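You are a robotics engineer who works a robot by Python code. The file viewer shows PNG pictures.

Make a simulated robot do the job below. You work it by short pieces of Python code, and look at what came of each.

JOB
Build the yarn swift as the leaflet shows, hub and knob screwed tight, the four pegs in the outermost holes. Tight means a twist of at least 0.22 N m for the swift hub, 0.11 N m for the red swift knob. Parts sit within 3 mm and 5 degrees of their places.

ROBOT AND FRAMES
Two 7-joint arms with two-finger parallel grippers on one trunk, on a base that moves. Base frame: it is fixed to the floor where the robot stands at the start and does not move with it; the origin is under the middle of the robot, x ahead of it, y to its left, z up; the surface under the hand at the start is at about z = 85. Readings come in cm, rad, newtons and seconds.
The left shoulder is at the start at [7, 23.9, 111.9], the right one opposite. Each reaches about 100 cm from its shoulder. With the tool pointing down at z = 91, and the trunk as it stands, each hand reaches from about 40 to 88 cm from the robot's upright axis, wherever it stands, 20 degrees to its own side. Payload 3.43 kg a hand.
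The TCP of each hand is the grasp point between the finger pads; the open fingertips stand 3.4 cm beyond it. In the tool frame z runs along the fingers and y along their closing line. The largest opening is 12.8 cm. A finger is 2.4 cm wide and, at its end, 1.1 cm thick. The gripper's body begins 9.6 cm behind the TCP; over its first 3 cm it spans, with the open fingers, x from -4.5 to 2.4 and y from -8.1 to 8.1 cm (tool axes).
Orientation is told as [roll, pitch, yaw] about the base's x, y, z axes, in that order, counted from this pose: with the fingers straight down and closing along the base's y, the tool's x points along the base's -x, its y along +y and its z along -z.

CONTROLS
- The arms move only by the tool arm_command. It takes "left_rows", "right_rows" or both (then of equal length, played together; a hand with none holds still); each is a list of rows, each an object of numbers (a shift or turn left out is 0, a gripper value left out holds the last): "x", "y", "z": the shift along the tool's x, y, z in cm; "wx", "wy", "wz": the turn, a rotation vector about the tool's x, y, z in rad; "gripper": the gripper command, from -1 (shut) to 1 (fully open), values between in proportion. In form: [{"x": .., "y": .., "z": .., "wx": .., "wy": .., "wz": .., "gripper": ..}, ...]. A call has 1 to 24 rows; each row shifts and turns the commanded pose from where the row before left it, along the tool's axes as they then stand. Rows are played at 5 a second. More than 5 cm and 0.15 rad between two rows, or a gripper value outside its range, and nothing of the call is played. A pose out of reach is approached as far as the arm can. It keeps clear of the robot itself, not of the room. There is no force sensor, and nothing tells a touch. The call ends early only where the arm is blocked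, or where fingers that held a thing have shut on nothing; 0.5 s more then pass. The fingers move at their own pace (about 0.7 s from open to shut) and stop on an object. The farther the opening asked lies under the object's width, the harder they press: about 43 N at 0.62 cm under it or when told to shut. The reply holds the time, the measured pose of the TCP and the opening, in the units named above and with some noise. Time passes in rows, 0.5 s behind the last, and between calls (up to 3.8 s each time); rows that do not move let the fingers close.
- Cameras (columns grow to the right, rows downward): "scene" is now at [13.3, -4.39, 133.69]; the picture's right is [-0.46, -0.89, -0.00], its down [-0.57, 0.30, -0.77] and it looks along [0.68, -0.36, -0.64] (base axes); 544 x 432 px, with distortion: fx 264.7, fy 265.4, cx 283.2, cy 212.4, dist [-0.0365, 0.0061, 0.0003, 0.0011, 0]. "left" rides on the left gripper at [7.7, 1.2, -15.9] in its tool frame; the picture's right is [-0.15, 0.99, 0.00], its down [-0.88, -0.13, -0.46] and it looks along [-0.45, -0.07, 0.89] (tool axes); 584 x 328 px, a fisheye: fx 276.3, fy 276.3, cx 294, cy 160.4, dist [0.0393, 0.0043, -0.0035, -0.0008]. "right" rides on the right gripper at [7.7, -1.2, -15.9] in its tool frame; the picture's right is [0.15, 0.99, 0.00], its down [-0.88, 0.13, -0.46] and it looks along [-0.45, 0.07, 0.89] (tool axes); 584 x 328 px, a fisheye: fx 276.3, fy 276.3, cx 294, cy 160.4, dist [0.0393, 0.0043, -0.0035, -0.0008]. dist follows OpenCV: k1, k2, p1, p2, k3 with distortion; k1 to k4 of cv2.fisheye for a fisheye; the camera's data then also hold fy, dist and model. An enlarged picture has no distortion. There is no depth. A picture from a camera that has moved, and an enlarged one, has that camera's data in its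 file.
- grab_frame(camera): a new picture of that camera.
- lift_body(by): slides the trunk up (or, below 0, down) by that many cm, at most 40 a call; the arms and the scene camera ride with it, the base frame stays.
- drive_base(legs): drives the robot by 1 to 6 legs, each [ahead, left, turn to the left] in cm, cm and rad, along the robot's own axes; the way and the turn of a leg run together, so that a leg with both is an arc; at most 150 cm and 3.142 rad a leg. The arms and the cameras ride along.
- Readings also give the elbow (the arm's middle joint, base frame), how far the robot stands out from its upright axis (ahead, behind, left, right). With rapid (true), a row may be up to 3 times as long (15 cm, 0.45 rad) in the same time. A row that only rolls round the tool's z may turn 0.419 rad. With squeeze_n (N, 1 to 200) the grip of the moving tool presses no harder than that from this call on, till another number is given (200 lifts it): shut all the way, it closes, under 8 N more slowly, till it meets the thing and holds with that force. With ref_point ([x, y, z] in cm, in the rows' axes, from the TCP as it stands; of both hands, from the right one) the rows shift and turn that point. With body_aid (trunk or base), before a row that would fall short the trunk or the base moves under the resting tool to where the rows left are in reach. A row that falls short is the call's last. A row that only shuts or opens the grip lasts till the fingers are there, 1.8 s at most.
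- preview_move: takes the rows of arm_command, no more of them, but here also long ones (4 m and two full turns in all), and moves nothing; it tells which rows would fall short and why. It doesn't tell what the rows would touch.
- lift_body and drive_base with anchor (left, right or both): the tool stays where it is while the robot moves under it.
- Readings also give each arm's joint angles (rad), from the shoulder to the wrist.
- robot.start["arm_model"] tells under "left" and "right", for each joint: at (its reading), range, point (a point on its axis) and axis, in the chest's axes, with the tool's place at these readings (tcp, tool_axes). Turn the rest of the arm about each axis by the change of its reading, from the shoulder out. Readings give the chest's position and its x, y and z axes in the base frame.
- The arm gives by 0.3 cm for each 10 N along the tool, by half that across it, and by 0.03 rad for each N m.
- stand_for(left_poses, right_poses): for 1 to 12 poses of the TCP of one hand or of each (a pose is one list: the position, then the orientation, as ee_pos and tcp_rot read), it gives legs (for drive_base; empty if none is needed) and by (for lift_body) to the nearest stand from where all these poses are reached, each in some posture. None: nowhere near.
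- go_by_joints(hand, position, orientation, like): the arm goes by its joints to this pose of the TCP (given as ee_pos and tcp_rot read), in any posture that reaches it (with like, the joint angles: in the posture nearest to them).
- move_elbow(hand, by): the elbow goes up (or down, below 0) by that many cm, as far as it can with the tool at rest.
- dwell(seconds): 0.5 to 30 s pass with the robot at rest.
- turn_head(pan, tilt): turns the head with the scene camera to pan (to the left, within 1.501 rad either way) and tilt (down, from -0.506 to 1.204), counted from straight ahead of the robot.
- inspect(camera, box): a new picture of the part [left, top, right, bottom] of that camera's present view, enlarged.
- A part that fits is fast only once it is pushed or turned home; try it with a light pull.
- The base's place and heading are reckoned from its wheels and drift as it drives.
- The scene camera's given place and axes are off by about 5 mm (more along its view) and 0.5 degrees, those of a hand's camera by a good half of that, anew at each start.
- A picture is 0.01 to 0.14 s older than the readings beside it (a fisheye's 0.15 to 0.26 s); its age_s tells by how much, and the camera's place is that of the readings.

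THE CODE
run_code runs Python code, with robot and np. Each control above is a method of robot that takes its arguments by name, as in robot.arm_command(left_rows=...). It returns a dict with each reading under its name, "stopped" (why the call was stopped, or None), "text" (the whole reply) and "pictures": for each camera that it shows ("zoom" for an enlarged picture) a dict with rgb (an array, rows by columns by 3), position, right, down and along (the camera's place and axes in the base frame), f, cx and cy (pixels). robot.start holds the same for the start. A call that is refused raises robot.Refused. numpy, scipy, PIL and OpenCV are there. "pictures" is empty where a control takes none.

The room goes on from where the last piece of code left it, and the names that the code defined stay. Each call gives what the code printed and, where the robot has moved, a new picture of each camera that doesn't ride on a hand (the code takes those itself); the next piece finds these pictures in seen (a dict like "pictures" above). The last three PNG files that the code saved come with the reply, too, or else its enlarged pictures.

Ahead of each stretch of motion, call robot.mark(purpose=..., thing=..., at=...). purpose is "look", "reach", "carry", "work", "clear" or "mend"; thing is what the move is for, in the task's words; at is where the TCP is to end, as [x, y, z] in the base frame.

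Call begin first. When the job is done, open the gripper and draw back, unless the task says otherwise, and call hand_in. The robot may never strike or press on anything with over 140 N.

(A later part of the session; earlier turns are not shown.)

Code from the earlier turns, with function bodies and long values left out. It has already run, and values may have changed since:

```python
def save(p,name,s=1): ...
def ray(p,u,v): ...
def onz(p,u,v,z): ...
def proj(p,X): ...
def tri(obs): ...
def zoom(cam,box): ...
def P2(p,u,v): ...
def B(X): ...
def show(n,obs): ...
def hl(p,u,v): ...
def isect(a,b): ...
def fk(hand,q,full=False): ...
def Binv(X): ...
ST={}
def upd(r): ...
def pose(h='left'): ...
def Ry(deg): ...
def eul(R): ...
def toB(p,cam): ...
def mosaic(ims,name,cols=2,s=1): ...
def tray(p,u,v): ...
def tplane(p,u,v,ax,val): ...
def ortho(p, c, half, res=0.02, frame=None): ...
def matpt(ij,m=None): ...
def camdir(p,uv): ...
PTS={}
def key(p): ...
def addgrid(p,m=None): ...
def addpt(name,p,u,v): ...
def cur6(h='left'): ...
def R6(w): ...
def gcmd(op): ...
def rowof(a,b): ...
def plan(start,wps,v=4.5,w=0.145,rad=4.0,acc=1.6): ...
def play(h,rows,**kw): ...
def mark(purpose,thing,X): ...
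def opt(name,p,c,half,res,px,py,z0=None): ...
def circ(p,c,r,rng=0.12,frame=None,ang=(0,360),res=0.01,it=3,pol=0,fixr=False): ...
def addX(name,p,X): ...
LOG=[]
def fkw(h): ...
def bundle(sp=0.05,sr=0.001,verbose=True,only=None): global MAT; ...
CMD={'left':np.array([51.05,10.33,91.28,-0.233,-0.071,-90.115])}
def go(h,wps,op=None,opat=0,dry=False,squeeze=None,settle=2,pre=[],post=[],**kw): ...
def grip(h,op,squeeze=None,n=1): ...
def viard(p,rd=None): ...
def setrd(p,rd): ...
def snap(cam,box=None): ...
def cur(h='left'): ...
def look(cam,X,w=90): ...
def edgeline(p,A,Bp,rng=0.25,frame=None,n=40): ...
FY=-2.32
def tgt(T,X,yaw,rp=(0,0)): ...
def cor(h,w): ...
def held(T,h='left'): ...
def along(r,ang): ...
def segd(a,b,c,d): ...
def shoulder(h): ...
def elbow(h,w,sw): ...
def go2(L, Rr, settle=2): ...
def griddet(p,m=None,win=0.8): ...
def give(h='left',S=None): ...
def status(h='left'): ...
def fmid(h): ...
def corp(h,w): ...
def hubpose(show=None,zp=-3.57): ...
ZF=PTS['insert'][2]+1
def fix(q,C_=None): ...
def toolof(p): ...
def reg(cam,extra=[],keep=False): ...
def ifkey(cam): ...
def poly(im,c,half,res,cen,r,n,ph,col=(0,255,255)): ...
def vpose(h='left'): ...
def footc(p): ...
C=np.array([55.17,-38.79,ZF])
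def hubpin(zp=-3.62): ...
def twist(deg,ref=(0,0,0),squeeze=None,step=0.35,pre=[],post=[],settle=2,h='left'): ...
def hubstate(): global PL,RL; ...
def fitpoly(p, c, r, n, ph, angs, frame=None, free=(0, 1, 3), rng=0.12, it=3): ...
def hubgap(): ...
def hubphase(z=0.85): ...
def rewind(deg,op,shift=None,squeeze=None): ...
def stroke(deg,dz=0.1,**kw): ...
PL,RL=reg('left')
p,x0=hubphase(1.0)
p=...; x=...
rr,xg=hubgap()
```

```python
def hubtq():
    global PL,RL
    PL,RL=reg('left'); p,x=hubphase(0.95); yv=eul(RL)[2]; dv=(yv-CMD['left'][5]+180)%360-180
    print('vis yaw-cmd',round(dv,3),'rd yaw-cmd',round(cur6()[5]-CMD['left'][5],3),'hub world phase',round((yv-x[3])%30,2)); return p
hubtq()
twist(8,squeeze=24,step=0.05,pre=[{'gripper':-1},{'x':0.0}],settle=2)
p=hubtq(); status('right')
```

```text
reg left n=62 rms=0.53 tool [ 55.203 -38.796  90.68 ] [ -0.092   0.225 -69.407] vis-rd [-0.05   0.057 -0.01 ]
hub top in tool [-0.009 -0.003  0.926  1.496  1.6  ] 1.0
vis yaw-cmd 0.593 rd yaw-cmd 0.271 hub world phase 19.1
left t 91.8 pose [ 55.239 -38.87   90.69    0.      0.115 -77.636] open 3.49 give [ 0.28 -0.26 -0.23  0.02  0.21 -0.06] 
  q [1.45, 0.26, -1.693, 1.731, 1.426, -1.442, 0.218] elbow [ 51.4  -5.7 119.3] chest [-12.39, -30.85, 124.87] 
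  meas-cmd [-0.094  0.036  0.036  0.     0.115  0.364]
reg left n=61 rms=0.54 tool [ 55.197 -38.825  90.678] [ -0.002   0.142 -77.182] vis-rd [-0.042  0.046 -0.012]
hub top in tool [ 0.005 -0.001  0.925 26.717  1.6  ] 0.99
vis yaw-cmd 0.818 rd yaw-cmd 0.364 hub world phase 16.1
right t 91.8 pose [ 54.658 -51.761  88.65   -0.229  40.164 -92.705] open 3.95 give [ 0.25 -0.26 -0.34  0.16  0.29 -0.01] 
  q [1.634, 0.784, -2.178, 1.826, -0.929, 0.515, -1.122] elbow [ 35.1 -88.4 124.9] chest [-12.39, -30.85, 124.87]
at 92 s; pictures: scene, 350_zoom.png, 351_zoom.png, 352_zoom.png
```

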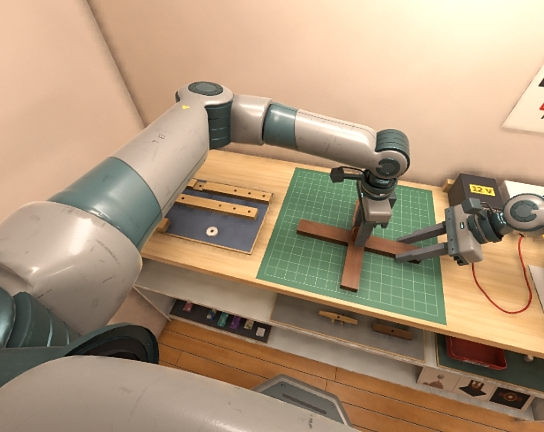

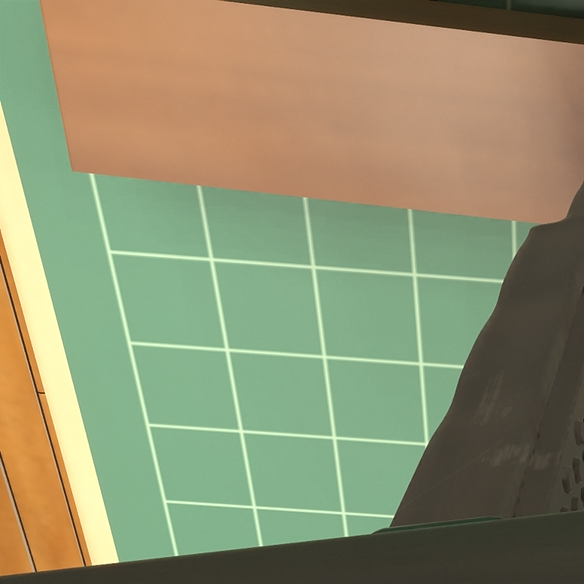

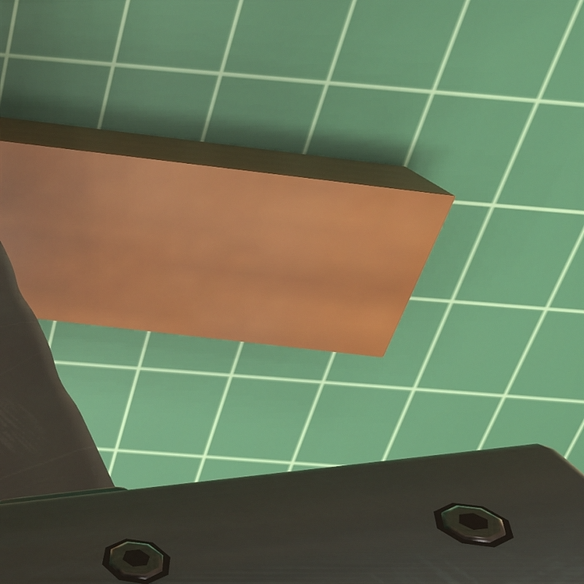

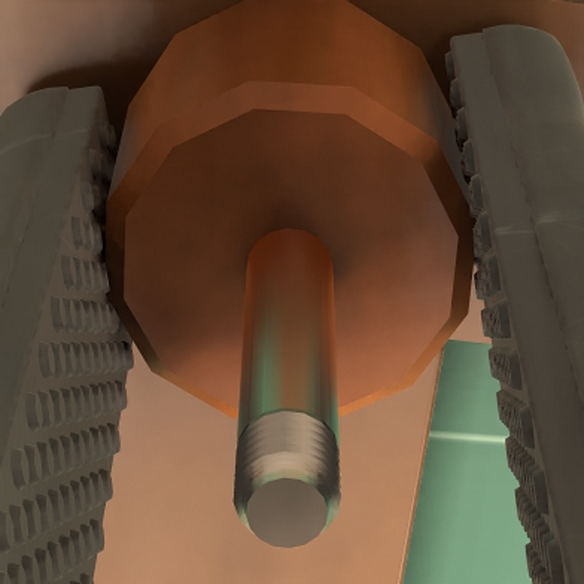

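```python
upd(robot.dwell(seconds=0.5)); status('left'); p=hubtq(); status('right'); reg('right')
save(p,'z1.png',0.5)
print([(l[-1]['time_s'],l[-1]['left_opening']) for l in LOG[-12:]])
```

```text
left t 92.3 pose [ 55.239 -38.87   90.69   -0.      0.115 -77.75 ] open 3.49 give [ 0.28 -0.21 -0.24  0.13  0.2  -0.06] 
  q [1.45, 0.26, -1.693, 1.731, 1.426, -1.44, 0.216] elbow [ 51.4  -5.7 119.3] chest [-12.38, -30.85, 124.88] 
reg left n=62 rms=0.54 tool [ 55.197 -38.833  90.678] [ -0.009   0.147 -77.674] vis-rd [-0.042  0.038 -0.012]
hub top in tool [ 0.01  -0.001  0.926 26.289  1.6  ] 0.98
vis yaw-cmd 0.326 rd yaw-cmd 0.25 hub world phase 16.04
right t 92.3 pose [ 54.671 -51.766  88.66   -0.172  40.107 -92.475] open 3.95 give [ 0.31 -0.34 -0.32  0.15  0.16  0.  ] 
  q [1.634, 0.782, -2.178, 1.826, -0.929, 0.517, -1.122] elbow [ 35.1 -88.4 124.9] chest [-12.38, -30.85, 124.88] 
reg right n=92 rms=0.46 tool [ 54.546 -51.809  88.622] [ -0.204  40.095 -92.61 ] vis-rd [-0.126 -0.043 -0.038]
[(73.8, 3.43), (77.1, 3.43), (79.0, 3.43), (85.0, 3.43), (87.1, 3.43), (88.6, 3.43), (90.1, 3.5), (90.1, 3.5), (91.8, 3.49), (91.8, 3.49), (92.3, 3.49), (92.3, 3.49)]
at 92 s; pictures: scene, z1.png
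```

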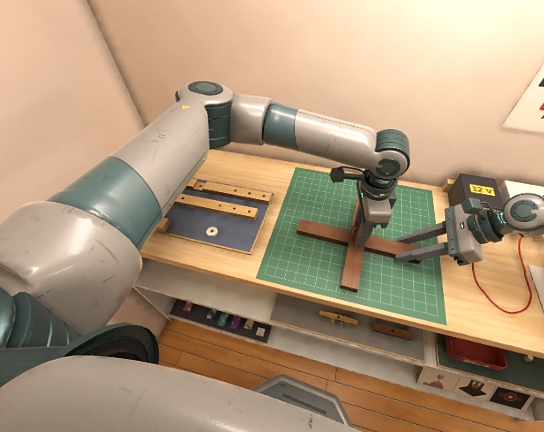

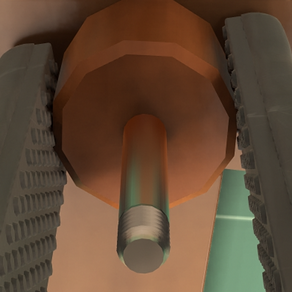

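```python
twist(11.3,step=0.3,pre=[{'gripper':gcmd(4.4)}],post=[{'x':0.0},{'gripper':-1}],settle=2,squeeze=28)
hubtq()
twist(5,step=0.05,settle=4)
p=hubtq(); save(p,'z1.png',0.5)
```

```text
left t 94.7 pose [ 55.209 -38.85   90.72   -0.057   0.115 -89.381] open 3.4 give [ 0.32 -0.15 -0.3   0.23  0.14 -0.02] 
  q [1.454, 0.26, -1.696, 1.733, 1.431, -1.436, 0.014] elbow [ 51.4  -5.4 119.6] chest [-12.38, -30.86, 124.88] 
  meas-cmd [-0.124  0.056  0.066 -0.057  0.115 -0.081]
reg left n=58 rms=0.53 tool [ 55.179 -38.812  90.708] [ -0.137   0.089 -89.376] vis-rd [-0.03   0.039 -0.012]
hub top in tool [-0.019 -0.004  0.963 14.43   1.6  ] 0.99
vis yaw-cmd -0.076 rd yaw-cmd -0.081 hub world phase 16.19
left t 96.0 pose [ 55.222 -38.856  90.72   -0.057   0.057 -93.564] open 3.4 give [ 0.28 -0.23 -0.33  0.25  0.33 -0.05] 
  q [1.456, 0.262, -1.698, 1.735, 1.429, -1.433, -0.058] elbow [ 51.4  -5.5 119.6] chest [-12.4, -30.84, 124.88] 
  meas-cmd [-0.111  0.051  0.066 -0.057  0.057  0.736]
reg left n=61 rms=0.53 tool [ 55.181 -38.822  90.713] [  0.004  -0.002 -93.544] vis-rd [-0.042  0.034 -0.007]
hub top in tool [-0.005 -0.002  0.968 13.153  1.6  ] 0.99
vis yaw-cmd 0.756 rd yaw-cmd 0.736 hub world phase 13.3
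at 96 s; pictures: scene, z1.png
```

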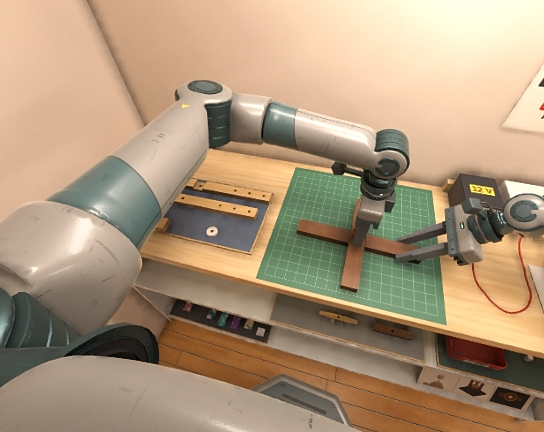

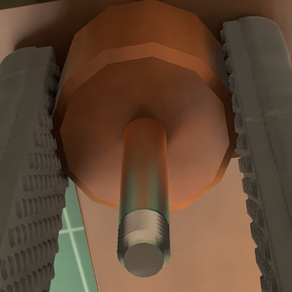

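```python
c0=CMD['left'].copy(); r0=CMD['right'].copy(); W1=PTS['w1'].copy()
mark('clear','swift hub',c0+[0,0,8.5,0,0,0])
go2(dict(wps=[c0+[0,0,8.3,0,0,2]],pre=[{'gripper':gcmd(4.6)},{'x':0.0},{'x':0.0}]),
    dict(wps=[r0+[0,-2,7,0,-5,0]],pre=[{'x':0.0},{'gripper':gcmd(6)},{'x':0.0},{'x':0.0}]),settle=0)
mark('reach','first washer',[W1[0],W1[1],89.1])
go2(dict(wps=[[W1[0]+1,W1[1]-5,97,0,0,-90],[W1[0],W1[1],91.0,0,0,-90]],op=4.1,opat=4),
    dict(wps=[[38,-72,112,0,8,-80]]))
def track(p,n,r,rng=0.25,**k):
    Y,r_,q_,I=circ(p,PTS[n] if isinstance(n,str) else n,r,rng=rng,**k); print(n if isinstance(n,str) else '',Y,r_,q_); return Y,I
p=look('left',W1,80); Y,I=track(p,'w1',1.42,0.3); Y2,I2=track(p,Y,0.5,0.08)
reg('scene'); sp_=look('scene',[C[0],C[1],92],60); SP1=sp_
mosaic([p,I.resize((584,584)),sp_],'z1.png',3)
```

```text
left t 99.3 pose [ 55.146 -38.703  99.15   -0.057   0.115 -92.533] open 4.58 give [ 0.37 -0.04 -0.19  0.26  0.22  0.01] 
  q [1.578, 0.272, -1.632, 1.775, 1.562, -1.51, -0.028] elbow [ 52.   -5.2 124.6] chest [-12.42, -30.94, 124.85] 
  9 rows; meas-cmd [-0.187  0.203  0.196 -0.057  0.115 -0.233]
right t 99.3 pose [ 54.617 -53.627  95.69    0.     35.065 -92.418] open 6.04 give [ 0.36 -0.2  -0.17  0.18  0.13 -0.15] 
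  q [1.806, 0.819, -2.185, 1.904, -1.011, 0.648, -0.948] elbow [ 33.3 -89.9 130.5] chest [-12.42, -30.94, 124.85] 
  9 rows; meas-cmd [-0.131 -0.01   0.19   0.     0.065 -0.098]
left t 103.1 pose [ 47.771  -0.571  91.16   -0.057  -0.229 -89.897] open 4.06 give [ 0.29 -0.25  0.04  0.08  0.2  -0.12] 
  q [1.433, 1.216, -1.721, 2.218, 1.361, -1.375, -0.457] elbow [ 30.1  27.6 121.9] chest [-12.58, -30.63, 124.76] 
  15 rows; meas-cmd [-0.264 -0.007  0.16  -0.057 -0.229  0.103]
right t 103.1 pose [ 37.951 -71.755 112.22    0.286   8.193 -79.985] open 6.04 give [ 0.46 -0.36 -0.14  0.17  0.16  0.1 ] 
  q [2.339, 1.274, -2.115, 2.281, -1.18, 1.491, -0.881] elbow [ 13.7 -98.5 134.4] chest [-12.58, -30.63, 124.76] 
  15 rows; meas-cmd [-0.049  0.245  0.22   0.286  0.193  0.015]
w1 [48.06  -0.437 86.318] 1.464 0.23
 [48.03  -0.428 86.318] 0.513 0.45
reg scene n=221 rms=0.17 [-0.038  0.008 -0.003]
at 103 s; pictures: scene, z1.png
```

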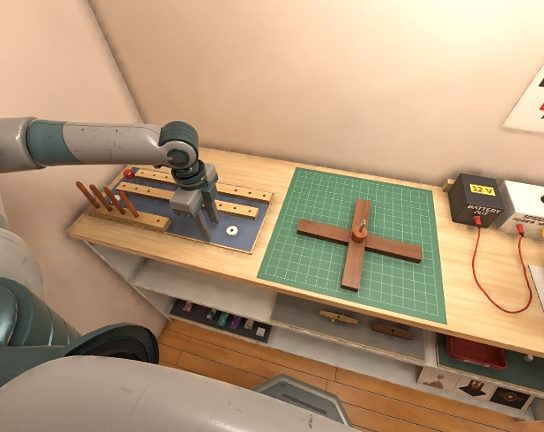

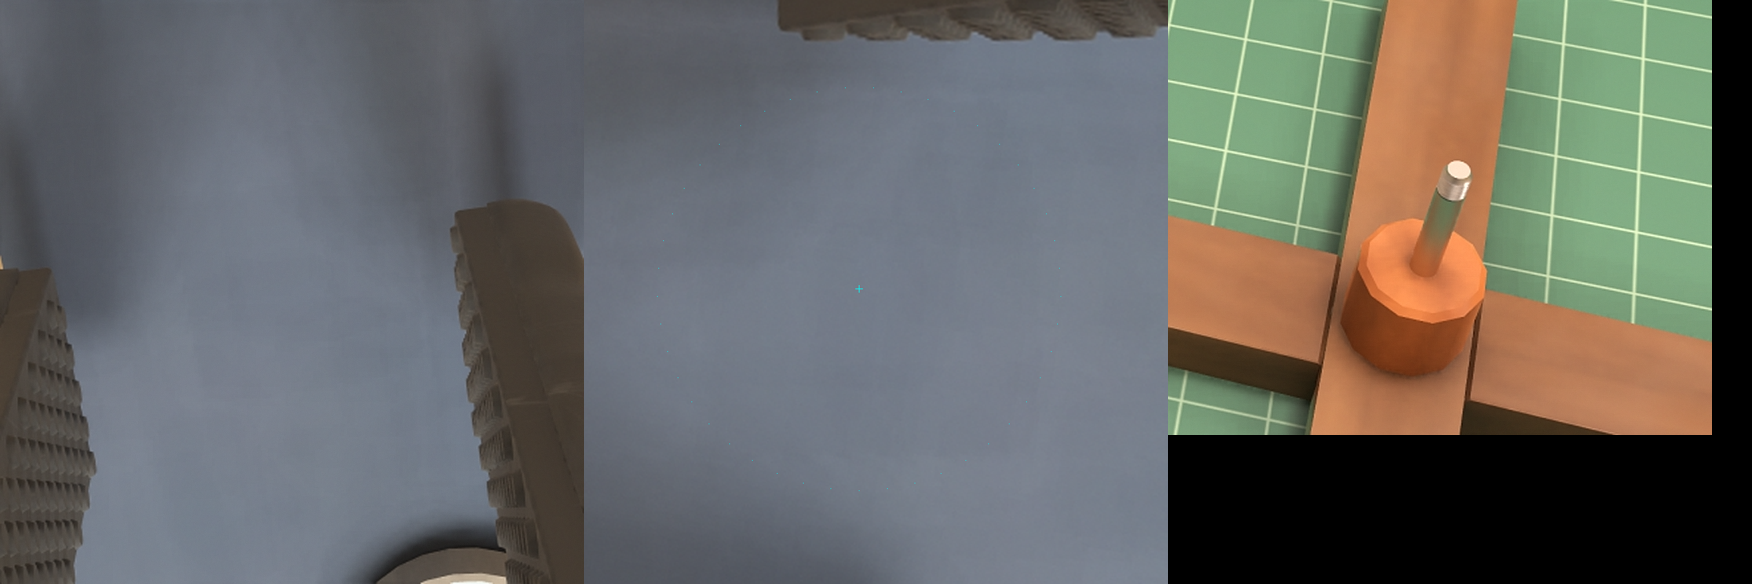

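```python
SW=snap('scene'); X=onz(SW,232,230,86.32); print(X)
p=look('left',X,80); s_=look('scene',X,60)
mosaic([p,s_,look('scene',[54,10,87],230)],'z1.png',3); save(snap('left'),'z2.png',2)
```

```text
[49.579 -5.697 86.32 ]
at 103 s; pictures: z1.png, z2.png
```

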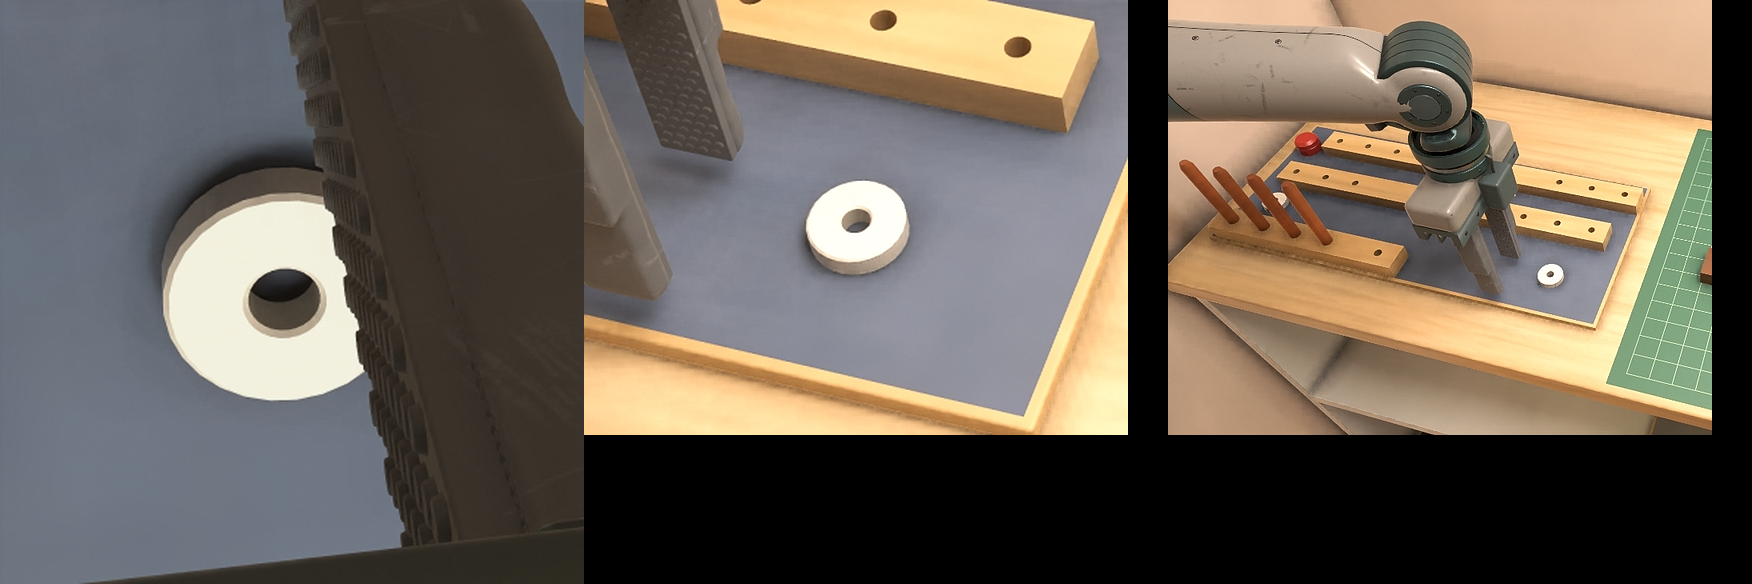

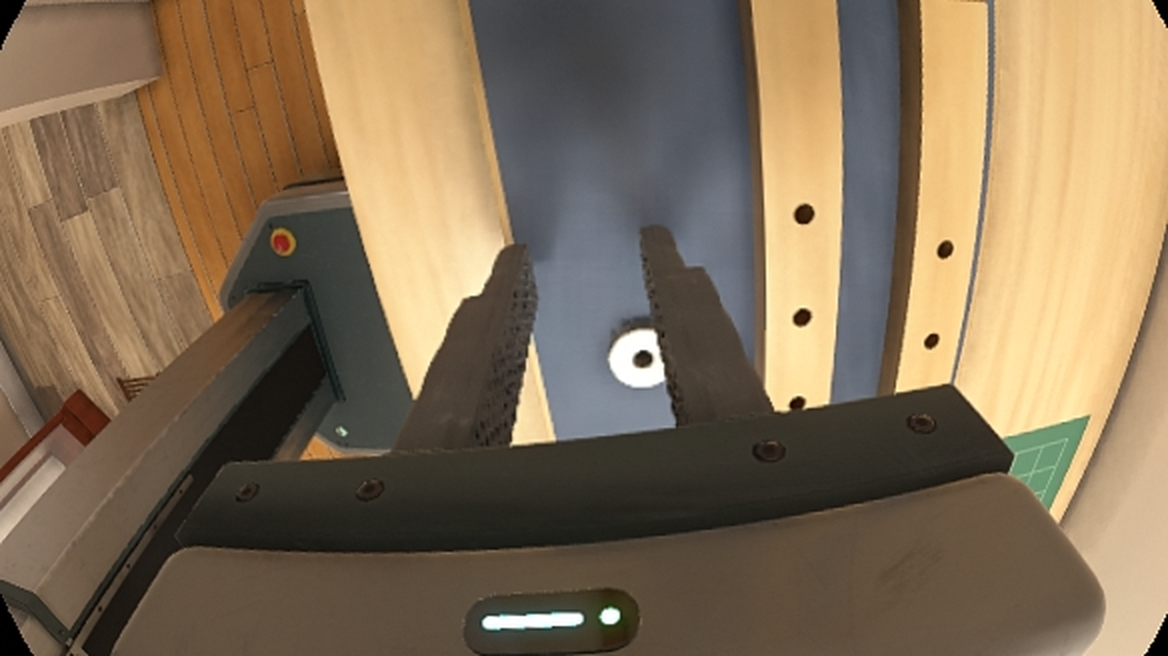

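```python
Yh,I=track(p,onz(p,285,301,86.32),0.52,0.08); Ys,I2=track(s_,onz(s_,856-584,219,86.32),0.5,0.08)
W1,e=tri([(p,*proj(p,Yh)[0]),(s_,*proj(s_,Ys)[0])]); print(W1,e)
Lw=snap('left'); ims=[I,I2]
for n,(u,v) in dict(ua_r3=(804,214),ua_r2=(802,317),la_r3=(945,249),la_r2=(931,341)).items():
    X=onz(Lw,u/2,v/2,87.37); a=look('left',X,80); b=look('scene',X,50); Ya,Ia=track(a,X,0.44); Yb,Ib=track(b,X,0.44,0.35); print(n,tri([(a,*proj(a,Ya)[0]),(b,*proj(b,Yb)[0])])); PTS[n]=Yb; ims+=[Ia,Ib]
PT=np.array([C[0],C[1],94.15]); Yp,Ip=track(SP1,onz(SP1,1458-1168,170,94.15),0.3,0.06); ims.append(Ip)
xs,q=fitpoly(SP1,[C[0],C[1],89.7],1.6,12,13,np.r_[np.arange(30,330,2)],free=(0,1,3)); print(xs,q)
mosaic([i.resize((300,300)) for i in ims],'z1.png',6)
mark('reach','first washer',[Yh[0],Yh[1],89.1])
go('left',[corp('left',[Yh[0],Yh[1],90.4,0,0,-90])],v=2.5,settle=3)
p=look('left',Yh,80); P,R=toolof(p); Y,I=track(p,Yh,0.52,0.3); print(R.T@(Y-P)); mosaic([p,I],'z2.png')
```

```text
[49.503 -5.946 86.32 ] 0.505 0.7
 [49.46 -5.71 86.32] 0.439 1.0
[49.438 -5.801 86.475] [0.07, 0.07]
 [56.338  0.291 87.37 ] 0.435 1.0
 [56.261  0.442 87.37 ] 0.426 0.99
ua_r3 (array([56.232,  0.365, 87.499]), [0.06, 0.06])
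 [56.349 -4.227 87.37 ] 0.434 1.0
 [56.269 -4.062 87.37 ] 0.425 1.0
ua_r2 (array([56.245, -4.124, 87.492]), [0.06, 0.06])
 [63.077 -1.867 87.37 ] 0.434 1.0
 [62.942 -1.718 87.37 ] 0.427 1.0
la_r3 (array([62.9  , -1.778, 87.511]), [0.06, 0.06])
 [63.083 -6.394 87.37 ] 0.435 1.0
 [62.958 -6.19  87.37 ] 0.425 0.98
la_r2 (array([62.893, -6.251, 87.534]), [0.06, 0.06])
 [ 55.142 -38.834  94.15 ] 0.302 1.0
[ 55.166 -38.841  89.7    13.632   1.6  ] 0.68
left t 104.6 pose [ 49.524  -6.085  90.26   -0.057  -0.229 -89.897] open 4.06 give [ 0.35 -0.26 -0.03  0.07  0.19  0.  ] 
  q [1.442, 1.068, -1.744, 2.187, 1.351, -1.372, -0.339] elbow [ 35.1  24.1 121.4] chest [-12.66, -30.73, 124.68] 
  7 rows; meas-cmd [-0.243 -0.146  0.02  -0.057 -0.229  0.103]
 [49.465 -5.861 86.32 ] 0.445 1.0
[ 0.24  -0.055  3.939]
at 105 s; pictures: scene, z1.png, z2.png
```

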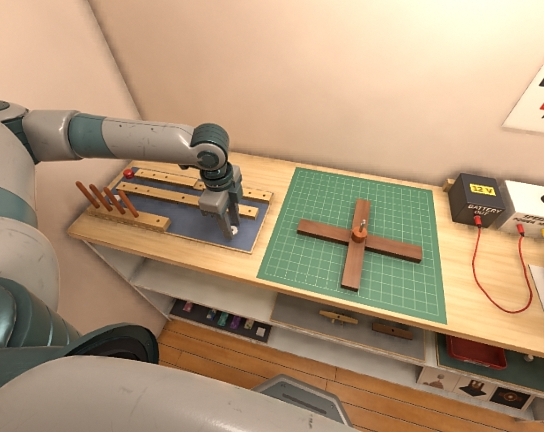

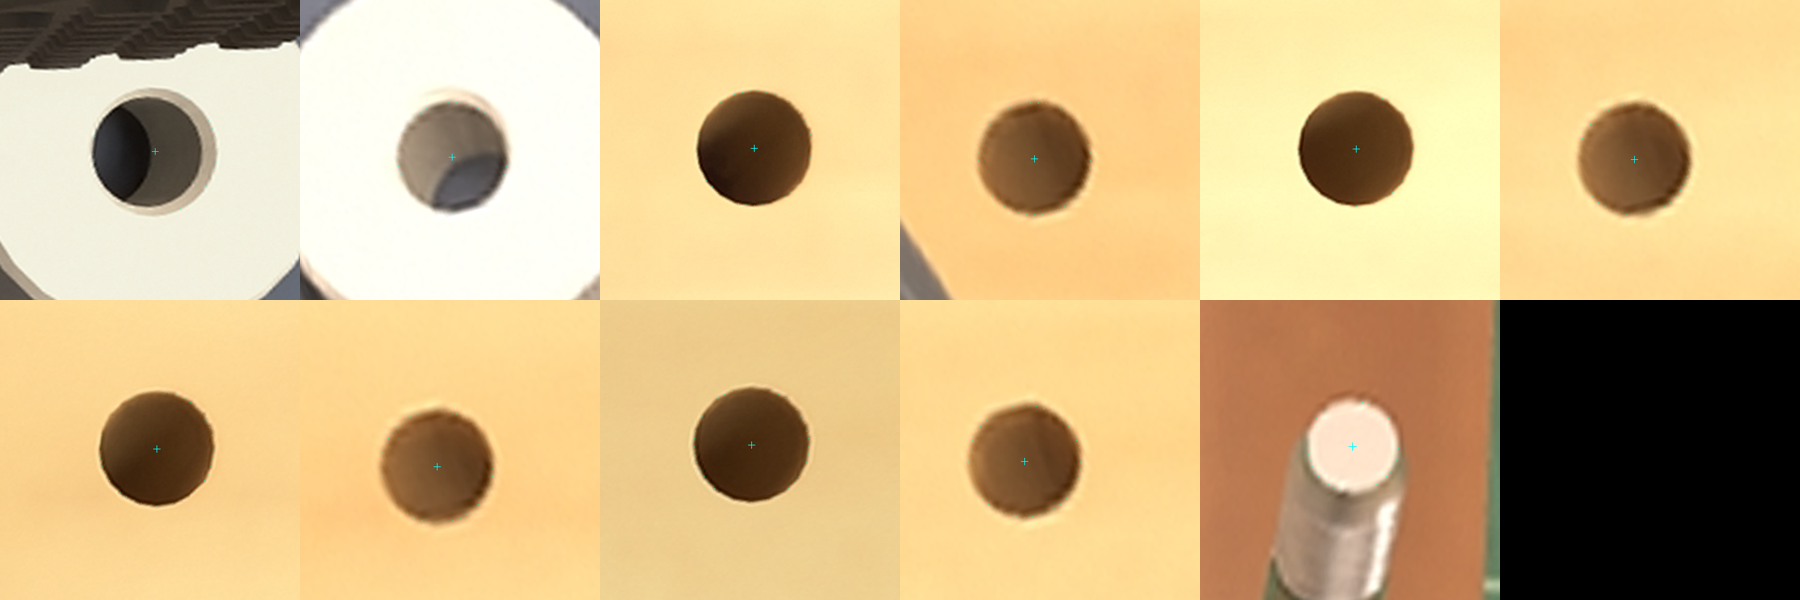

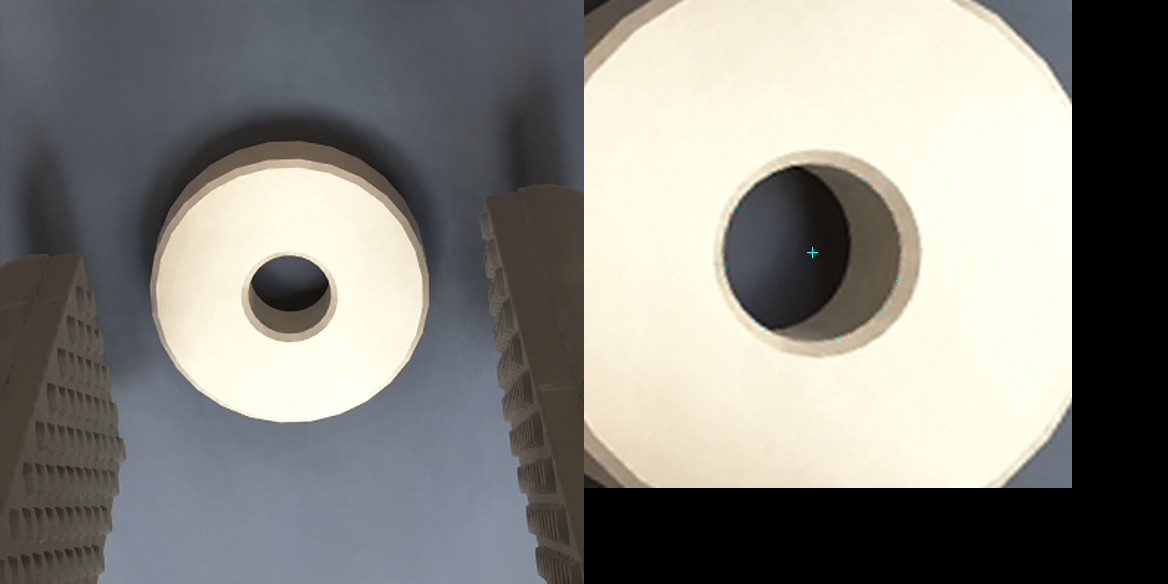

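```python
go('left',[CMD['left']+[-0.055,0.22,-1.15,0,0,0]],v=0.6,post=[{'x':0.0},{'gripper':-1}],squeeze=20,settle=2)
def washer(z=2.85):
    p=look('left',held([0,0,z]),80); fr=toolof(p); Y,r_,q_,I=circ(p,[0,0,z],0.44,rng=0.25,frame=fr,pol=1); print('washer bore in tool',Y,r_,q_)
    return p,Y,I
p,Y,I=washer(); s_=look('scene',held([0,0,3]),50); mosaic([p,I,s_],'z1.png',3)
```

```text
left t 106.9 pose [ 49.518  -5.74   89.15    0.      0.057 -89.782] open 2.93 give [ 0.43 -0.19 -0.09  0.23  0.19 -0.03] 
  q [1.422, 1.07, -1.751, 2.18, 1.328, -1.358, -0.34] elbow [ 35.1  24.2 120.6] chest [-12.68, -30.73, 124.68] 
  7 rows; meas-cmd [-0.194 -0.02   0.06   0.     0.057  0.218]
washer bore in tool [ 0.012 -0.004  2.85 ] 0.443 1.0
at 107 s; pictures: scene, z1.png
```

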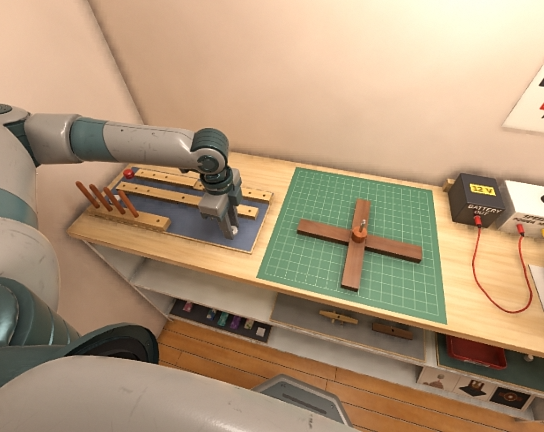

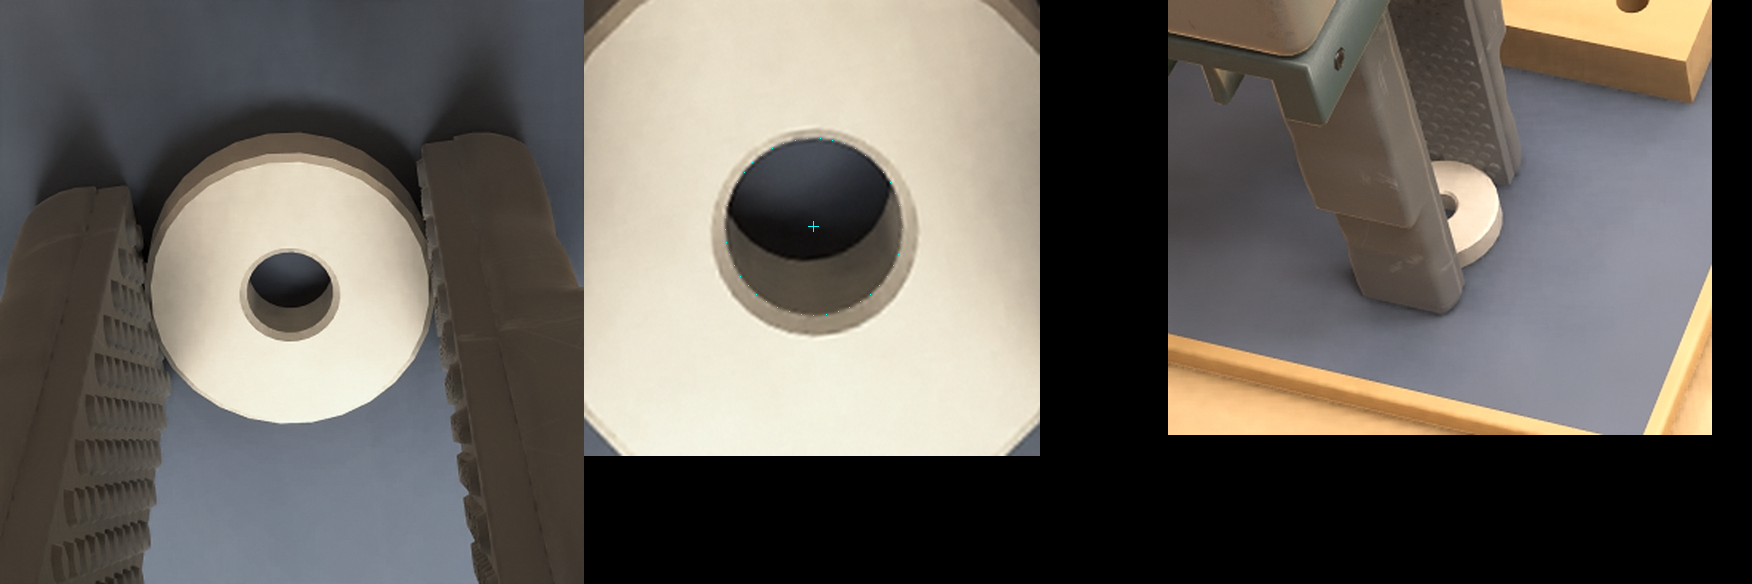

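```python
C=np.array([55.16,-38.83,ZF]); WT=np.array([0.035,0,3.5]); OFF=np.array([-0.16,0.06,0.1,0,0,0])
w=tgt(WT,[C[0],C[1],94.15+0.6],-90)-OFF; c0=CMD['left'].copy()
mark('carry','first washer',[C[0],C[1],93.25])
go('left',[c0+[0,-1,5,0,0,0],w+[-0.5,6,2.5,0,0,0],w+[0,0,1.5,0,0,0],w],rad=[2.5,4,1],settle=3)
PL,RL=reg('left'); p,Y,I=washer(); print('offset',PL+RL@WT-[C[0],C[1],94.15])
reg('scene'); s_=look('scene',[C[0],C[1],92],60); xs,q=fitpoly(s_,[C[0],C[1],89.7],1.6,12,13,np.r_[np.arange(60,300,2)],free=(0,1,3)); print(xs,q)
mosaic([p,s_],'z1.png')
```

```text
left t 110.5 pose [ 55.124 -39.007  98.3    -0.115   0.057 -89.84 ] open 2.93 give [ 0.2  -0.16 -0.23  0.25  0.29 -0.1 ] 
  q [1.557, 0.269, -1.628, 1.766, 1.543, -1.511, 0.016] elbow [ 51.8  -5.  124.1] chest [-12.46, -30.97, 124.85] 
  15 rows; meas-cmd [-0.196 -0.082  0.15  -0.115  0.057  0.16 ]
reg left n=103 rms=0.39 tool [ 55.105 -38.99   98.209] [ -0.098  -0.023 -89.921] vis-rd [-0.019  0.017 -0.091]
washer bore in tool [ 0.012 -0.005  2.85 ] 0.443 0.75
offset [-0.061 -0.126  0.559]
reg scene n=203 rms=0.18 [-0.02   0.008  0.   ]
[ 55.162 -38.844  89.7    13.336   1.6  ] 0.72
at 111 s; pictures: scene, z1.png
```

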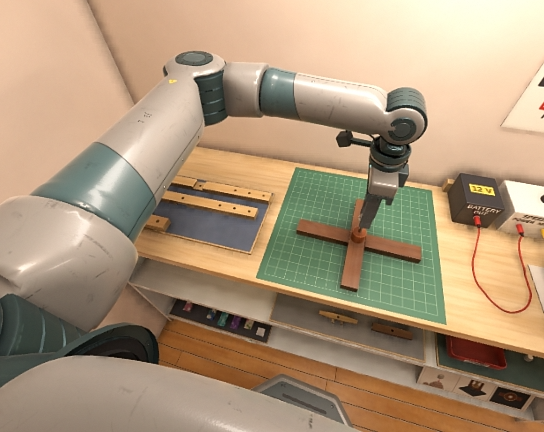

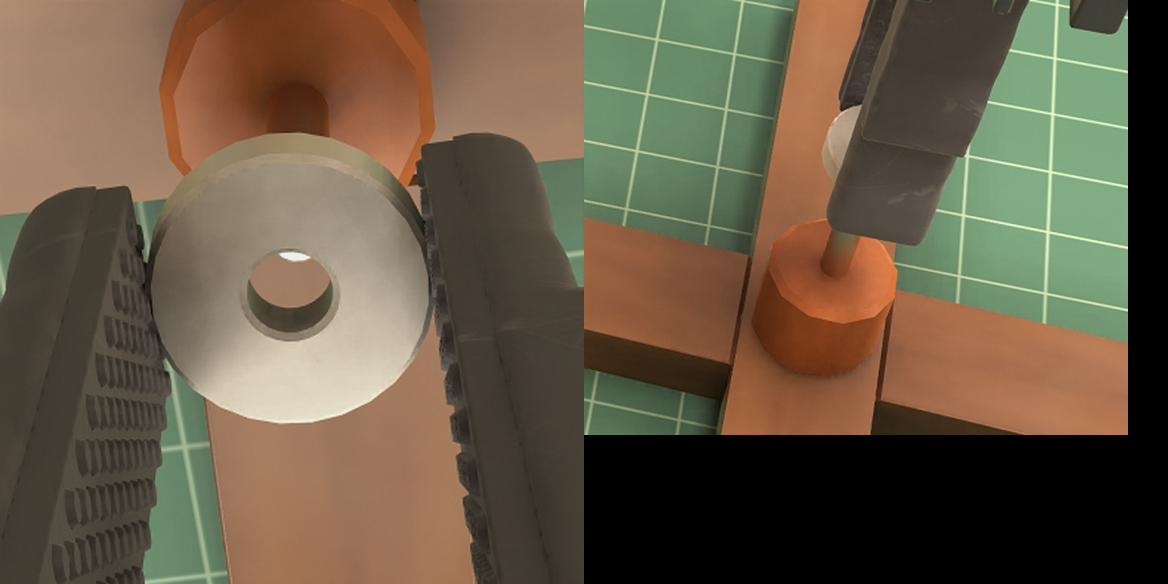

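```python
def trim(T,X,zgap,gain=1.0):
    global PL,RL
    e=PL+RL@T-np.array(X); go('left',[CMD['left']+[-gain*e[0],-gain*e[1],zgap-e[2],0,0,0]],v=0.8)
    PL,RL=reg('left'); e=PL+RL@T-np.array(X); print('offset',e); return e
PT=np.array([C[0],C[1],94.15])
e=trim(WT,PT,0.12)
if np.hypot(e[0],e[1])<0.1:
    a=CMD['left']+[-e[0]*.7,-e[1]*.7,-1.0,0,0,0]
    go('left',[a],v=0.4); PL,RL=reg('left'); e2=PL+RL@WT-PT; print(e2)
    if e2[2]<e[2]-0.7:
        go('left',[CMD['left']+[0,0,-4.45-e2[2]-0.12,0,0,0]],v=1.0); PL,RL=reg('left'); print(PL+RL@WT-PT)
p,Y,I=washer(); mosaic([p,look('scene',[C[0],C[1],91],60)],'z1.png')
```

```text
left t 111.4 pose [ 55.171 -38.888  97.88   -0.115   0.057 -89.782] open 2.93 give [ 0.26 -0.17 -0.16  0.29  0.23  0.04] 
  q [1.55, 0.272, -1.632, 1.768, 1.536, -1.506, 0.014] elbow [ 51.9  -5.2 124. ] chest [-12.45, -30.97, 124.85] 
  4 rows; meas-cmd [-0.21  -0.089  0.169 -0.115  0.057  0.218]
reg left n=102 rms=0.40 tool [ 55.134 -38.801  97.804] [ -0.112  -0.015 -89.913] vis-rd [-0.037  0.088 -0.076]
offset [-0.033  0.064  0.154]
left t 112.5 pose [ 55.17  -38.835  96.78   -0.115  -0.057 -89.84 ] open 2.93 give [ 0.27 -0.15 -0.17  0.16  0.26  0.07] 
  q [1.534, 0.272, -1.641, 1.766, 1.518, -1.496, 0.012] elbow [ 51.7  -4.9 123.2] chest [-12.46, -30.97, 124.85] 
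  5 rows; meas-cmd [-0.235  0.009  0.069 -0.115 -0.057  0.16 ]
reg left n=94 rms=0.41 tool [ 55.149 -38.76   96.791] [ -0.134  -0.021 -89.924] vis-rd [-0.021  0.074  0.011]
[-0.02   0.104 -0.859]
left t 114.0 pose [ 55.094 -38.911  93.3    -0.      0.057 -89.84 ] open 2.93 give [ 0.27 -0.18 -0.39  0.2   0.23  0.05] 
  q [1.499, 0.265, -1.686, 1.749, 1.475, -1.45, 0.009] elbow [ 51.7  -5.3 121.6] chest [-12.6, -30.89, 124.9] 
  7 rows; meas-cmd [-0.311 -0.067  0.299 -0.     0.057  0.16 ]
reg left n=69 rms=0.47 tool [ 55.152 -38.799  93.335] [ -0.048   0.028 -89.911] vis-rd [0.058 0.111 0.035]
[-0.011  0.067 -4.315]
washer bore in tool [-0.021 -0.007  2.85 ] 0.518 0.65
at 114 s; pictures: scene, z1.png
```

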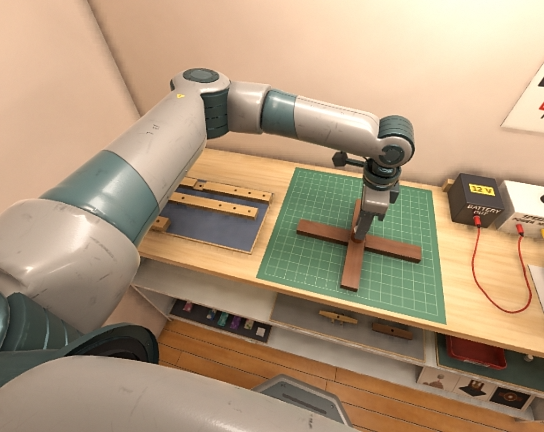

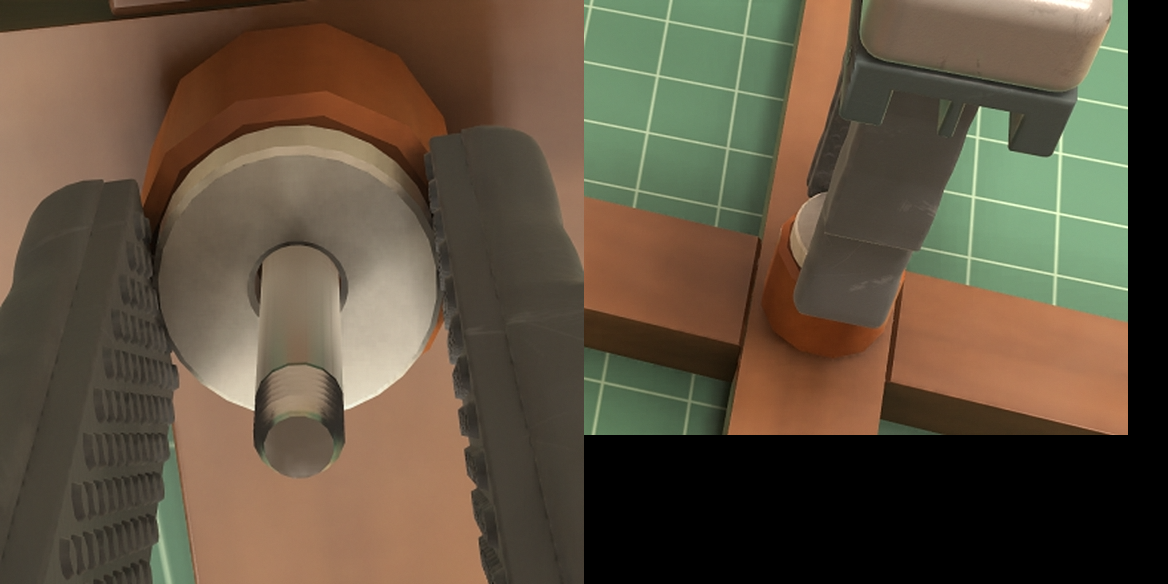

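```python
def release(thing,op,dz):
    c0=CMD['left'].copy(); mark('clear',thing,c0+[0,0,dz,0,0,0])
    return go('left',[c0+[0,0,dz,0,0,0]],pre=[{'gripper':gcmd(op)}],settle=0)
release('first washer',4.3,6)
LA=PTS['la_c'].copy(); g=np.array([LA[0]+0.2,LA[1]-3.0,91.7,0,0,-90])
reg('scene'); s_=look('scene',[C[0],C[1],92],60); Yp,Ip=track(s_,PT,0.3,0.15); SP2=s_
mark('reach','lower swift arm',[LA[0],LA[1]-3,89.45])
go('left',[g+[-1,-6,6,0,0,0],g],settle=3)
p=look('left',LA,80); P,R=toolof(p); Y,I=track(p,'la_c',0.44,0.35); print(R.T@(Y-P))
p2=look('left',PTS['la_r3'],80); Y2,I2=track(p2,'la_r3',0.44,0.35); print(R.T@(Y2-P))
mosaic([snap('left',[200,30,400,230]),s_],'z1.png')
```

```text
left t 115.7 pose [ 55.214 -38.99   99.18   -0.115   0.172 -89.84 ] open 4.3 give [ 0.44 -0.34 -0.21  0.3   0.21  0.02] 
  q [1.571, 0.272, -1.623, 1.77, 1.559, -1.518, 0.014] elbow [ 51.8  -5.2 124.7] chest [-12.54, -30.87, 124.86] 
  5 rows; meas-cmd [-0.19  -0.146  0.179 -0.115  0.172  0.16 ]
reg scene n=199 rms=0.17 [-0.014  0.009 -0.004]
 [ 55.228 -38.696  94.15 ] 0.273 0.47
left t 120.0 pose [ 62.896   7.095  91.77   -0.115   0.057 -89.84 ] open 4.3 give [ 0.24 -0.15 -0.03  0.17  0.2  -0.  ] 
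  q [1.473, 1.096, -1.684, 1.662, 1.506, -1.375, -0.909] elbow [ 34.4  24.8 122.4] chest [-12.46, -30.84, 124.72] 
  17 rows; meas-cmd [-0.252 -0.2    0.07  -0.115  0.057  0.16 ]
la_c [62.998 10.113 86.483] 0.442 1.0
[3.013 0.121 5.29 ]
la_r3 [63.03  -1.918 87.37 ] 0.431 0.57
[-9.017  0.118  4.391]
at 120 s; pictures: scene, z1.png
```

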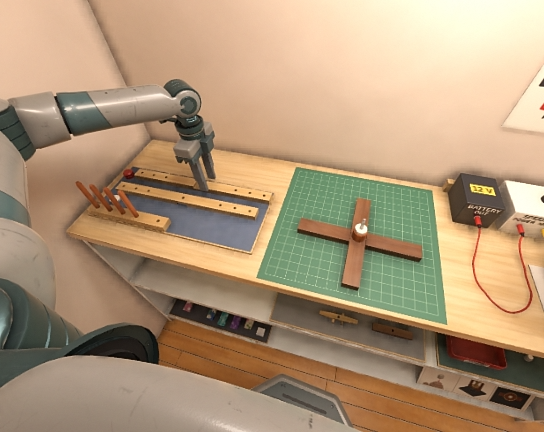

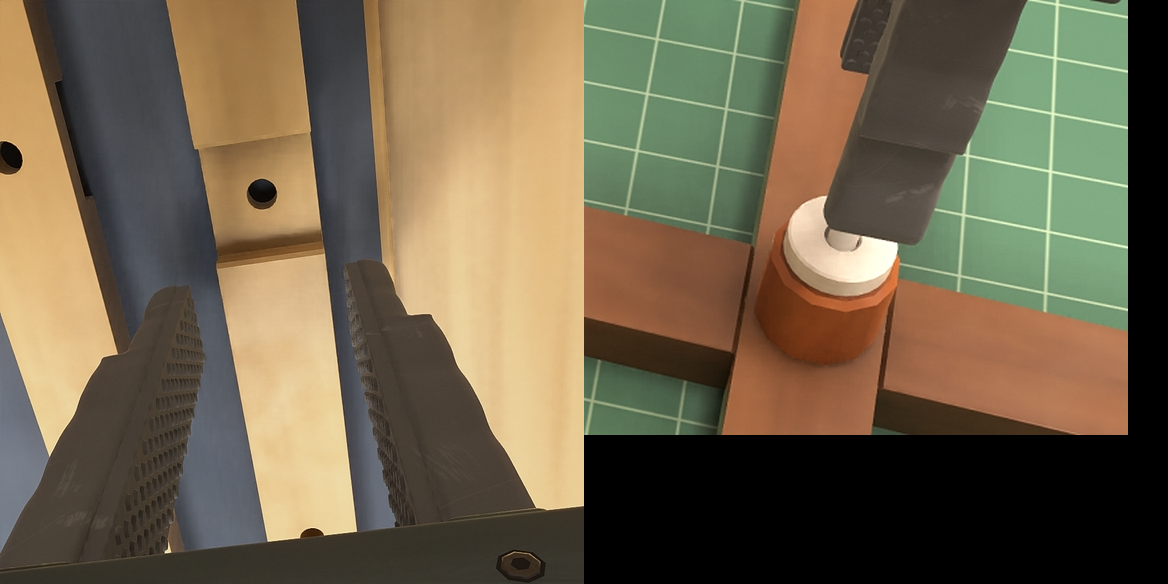

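```python
go('left',[CMD['left']+[0.12,0,-2.3,0,0,0]],v=1.0,post=[{'x':0.0},{'gripper':-1}],squeeze=45)
def bore(T,r=0.44,rng=0.25,**k):
    p=look('left',held(T),80); Y,r_,q_,I=circ(p,T,r,rng=rng,frame=toolof(p),**k); print('bore in tool',Y,r_,q_); return p,Y,I
P,R=pose(); zt=P[2]-86.48; p,LAT,I=bore([3.0,0,zt])
W=snap('left',[190,0,400,210]); fr=toolof(W)
for y in(-1.6,1.6): print(edgeline(W,[-6,y,zt-0.9],[-2,y,zt-0.9],frame=fr),edgeline(W,[5.2,y,zt-0.9],[9,y,zt-0.9],frame=fr))
reg('scene'); s_=look('scene',[C[0],C[1],92],60); Yp,Ip=track(s_,PT,0.3,0.15)
def footyaw():
    e1=np.array([np.cos(np.radians(FY)),np.sin(np.radians(FY)),0]); e2=np.array([-e1[1],e1[0],0]); c=np.array([C[0],C[1],ZF]); o=[]
    for r in(12,-12):
        p=look('scene',c+e2*r,60); a,b,q=edgeline(p,c+e2*(r-3)+e1*2,c+e2*(r+3)+e1*2,0.4); o.append((a+b)/2)
    d=o[0]-o[1]; return np.degrees(np.arctan2(d[1],d[0]))-90
print('foot yaw',footyaw())
mosaic([W,s_],'z1.png')
```

```text
left t 121.9 pose [ 62.915   7.103  89.32   -0.115   0.057 -89.84 ] open 3.16 give [ 0.16 -0.15 -0.09  0.15  0.23  0.01] 
  q [1.431, 1.084, -1.688, 1.641, 1.485, -1.335, -0.913] elbow [ 34.8  24.4 121.3] chest [-12.47, -30.83, 124.72] 
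  7 rows; meas-cmd [-0.354 -0.192 -0.08  -0.115  0.057  0.16 ]
bore in tool [ 3.157 -0.005  2.84 ] 0.439 0.99
(array([-6.   , -1.606,  1.94 ]), array([-2.   , -1.602,  1.94 ]), 1.0) (array([ 5.2  , -1.602,  1.94 ]), array([ 9.   , -1.598,  1.94 ]), 1.0)
(array([-6.   ,  1.582,  1.94 ]), array([-2.   ,  1.582,  1.94 ]), 1.0) (array([5.2  , 1.589, 1.94 ]), array([9.   , 1.591, 1.94 ]), 1.0)
reg scene n=217 rms=0.17 [-0.016  0.001 -0.002]
 [ 55.074 -38.926  94.15 ] 0.216 0.46
foot yaw -2.3126709442004483
at 122 s; pictures: scene, z1.png
```

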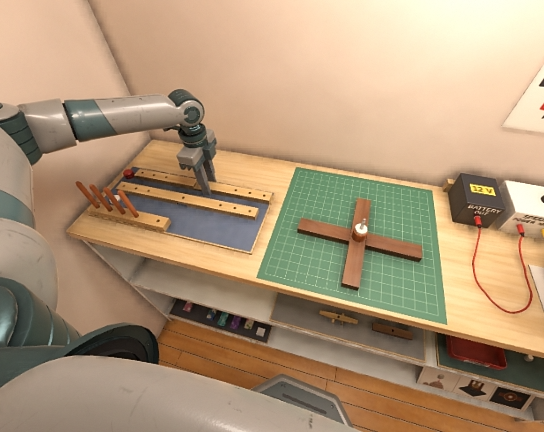

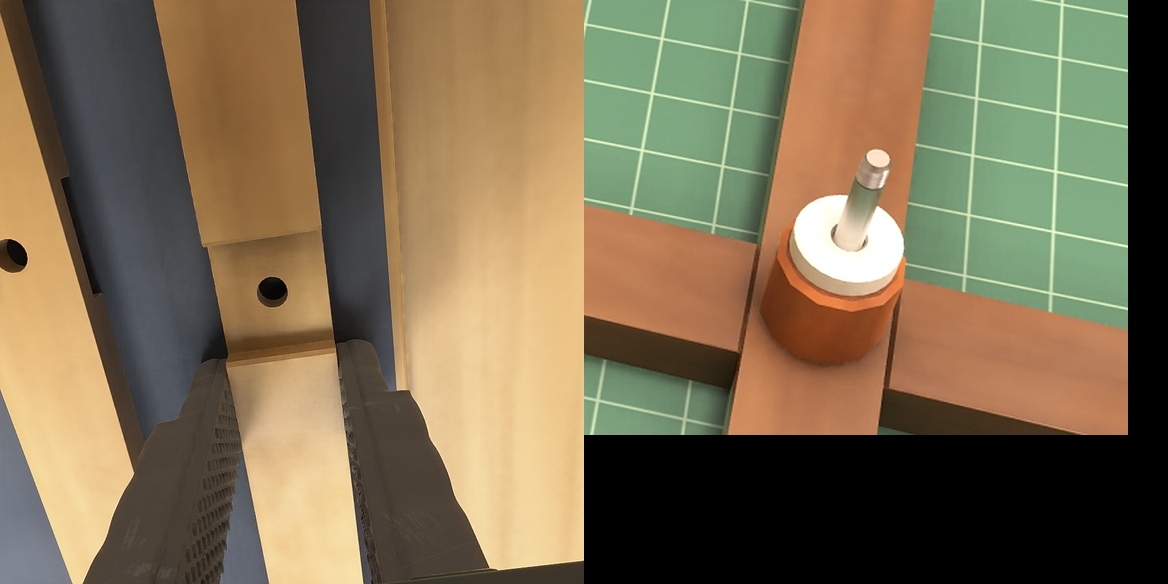

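```python
Yp,Ip=track(s_,onz(s_,294,158,94.15),0.3,0.05); xs,q=fitpoly(s_,[C[0],C[1],ZF],1.8,12,13,np.r_[np.arange(110,250,2)],free=(0,1,3)); print(xs,q)
PT=Yp.copy(); C=np.array([PT[0],PT[1],ZF]); LAT=np.array([3.15,-0.005,3.78])
OFF=np.array([-0.22,0.03,0.1,0,0,0])
w=tgt(LAT,PT+[0,0,0.7],FY-90.05)-OFF; c0=CMD['left'].copy()
mark('carry','lower swift arm',w+[0,0,-4.3,0,0,0])
go('left',[c0+[0,-0.5,6,0,0,0],w+[0.5,7,2.5,0,0,0],w+[0,0,1.5,0,0,0],w],rad=[3,4,1],settle=3)
PL,RL=reg('left'); p,Y,I=bore([3.15,0,2.88]); print('offset',PL+RL@LAT-PT)
reg('scene'); s_=look('scene',PT,60); Ys,I2=track(s_,PL+RL@[3.15,0,2.88],0.44,0.15); print(Ys-(PL+RL@[3.15,0,2.88]))
mosaic([p,s_,ortho(p,PT,1,0.005)],'z1.png',3)
```

```text
[ 55.539 -38.869  94.15 ] 0.301 1.0
[ 55.341 -38.836  86.704  12.461   1.8  ] 0.5
left t 126.6 pose [ 55.446 -41.88   98.63   -0.172  -0.172 -92.132] open 3.16 give [ 0.27 -0.22 -0.24 -0.03  0.31 -0.03] 
  q [1.567, 0.201, -1.632, 1.696, 1.557, -1.508, -0.028] elbow [ 52.   -7.8 124.7] chest [-12.48, -30.89, 124.88] 
  19 rows; meas-cmd [-0.188  0.166  0.1   -0.172 -0.172  0.238]
reg left n=105 rms=0.38 tool [ 55.512 -41.934  98.51 ] [ -0.133  -0.074 -92.088] vis-rd [ 0.066 -0.054 -0.12 ]
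bore in tool [3.254 0.022 2.88 ] 0.34 0.5
offset [0.074 0.079 0.575]
reg scene n=164 rms=0.17 [ 0.004  0.002 -0.005]
 [ 55.545 -38.732  95.625] 0.437 0.9
[-0.075  0.058  0.   ]
at 127 s; pictures: scene, z1.png
```

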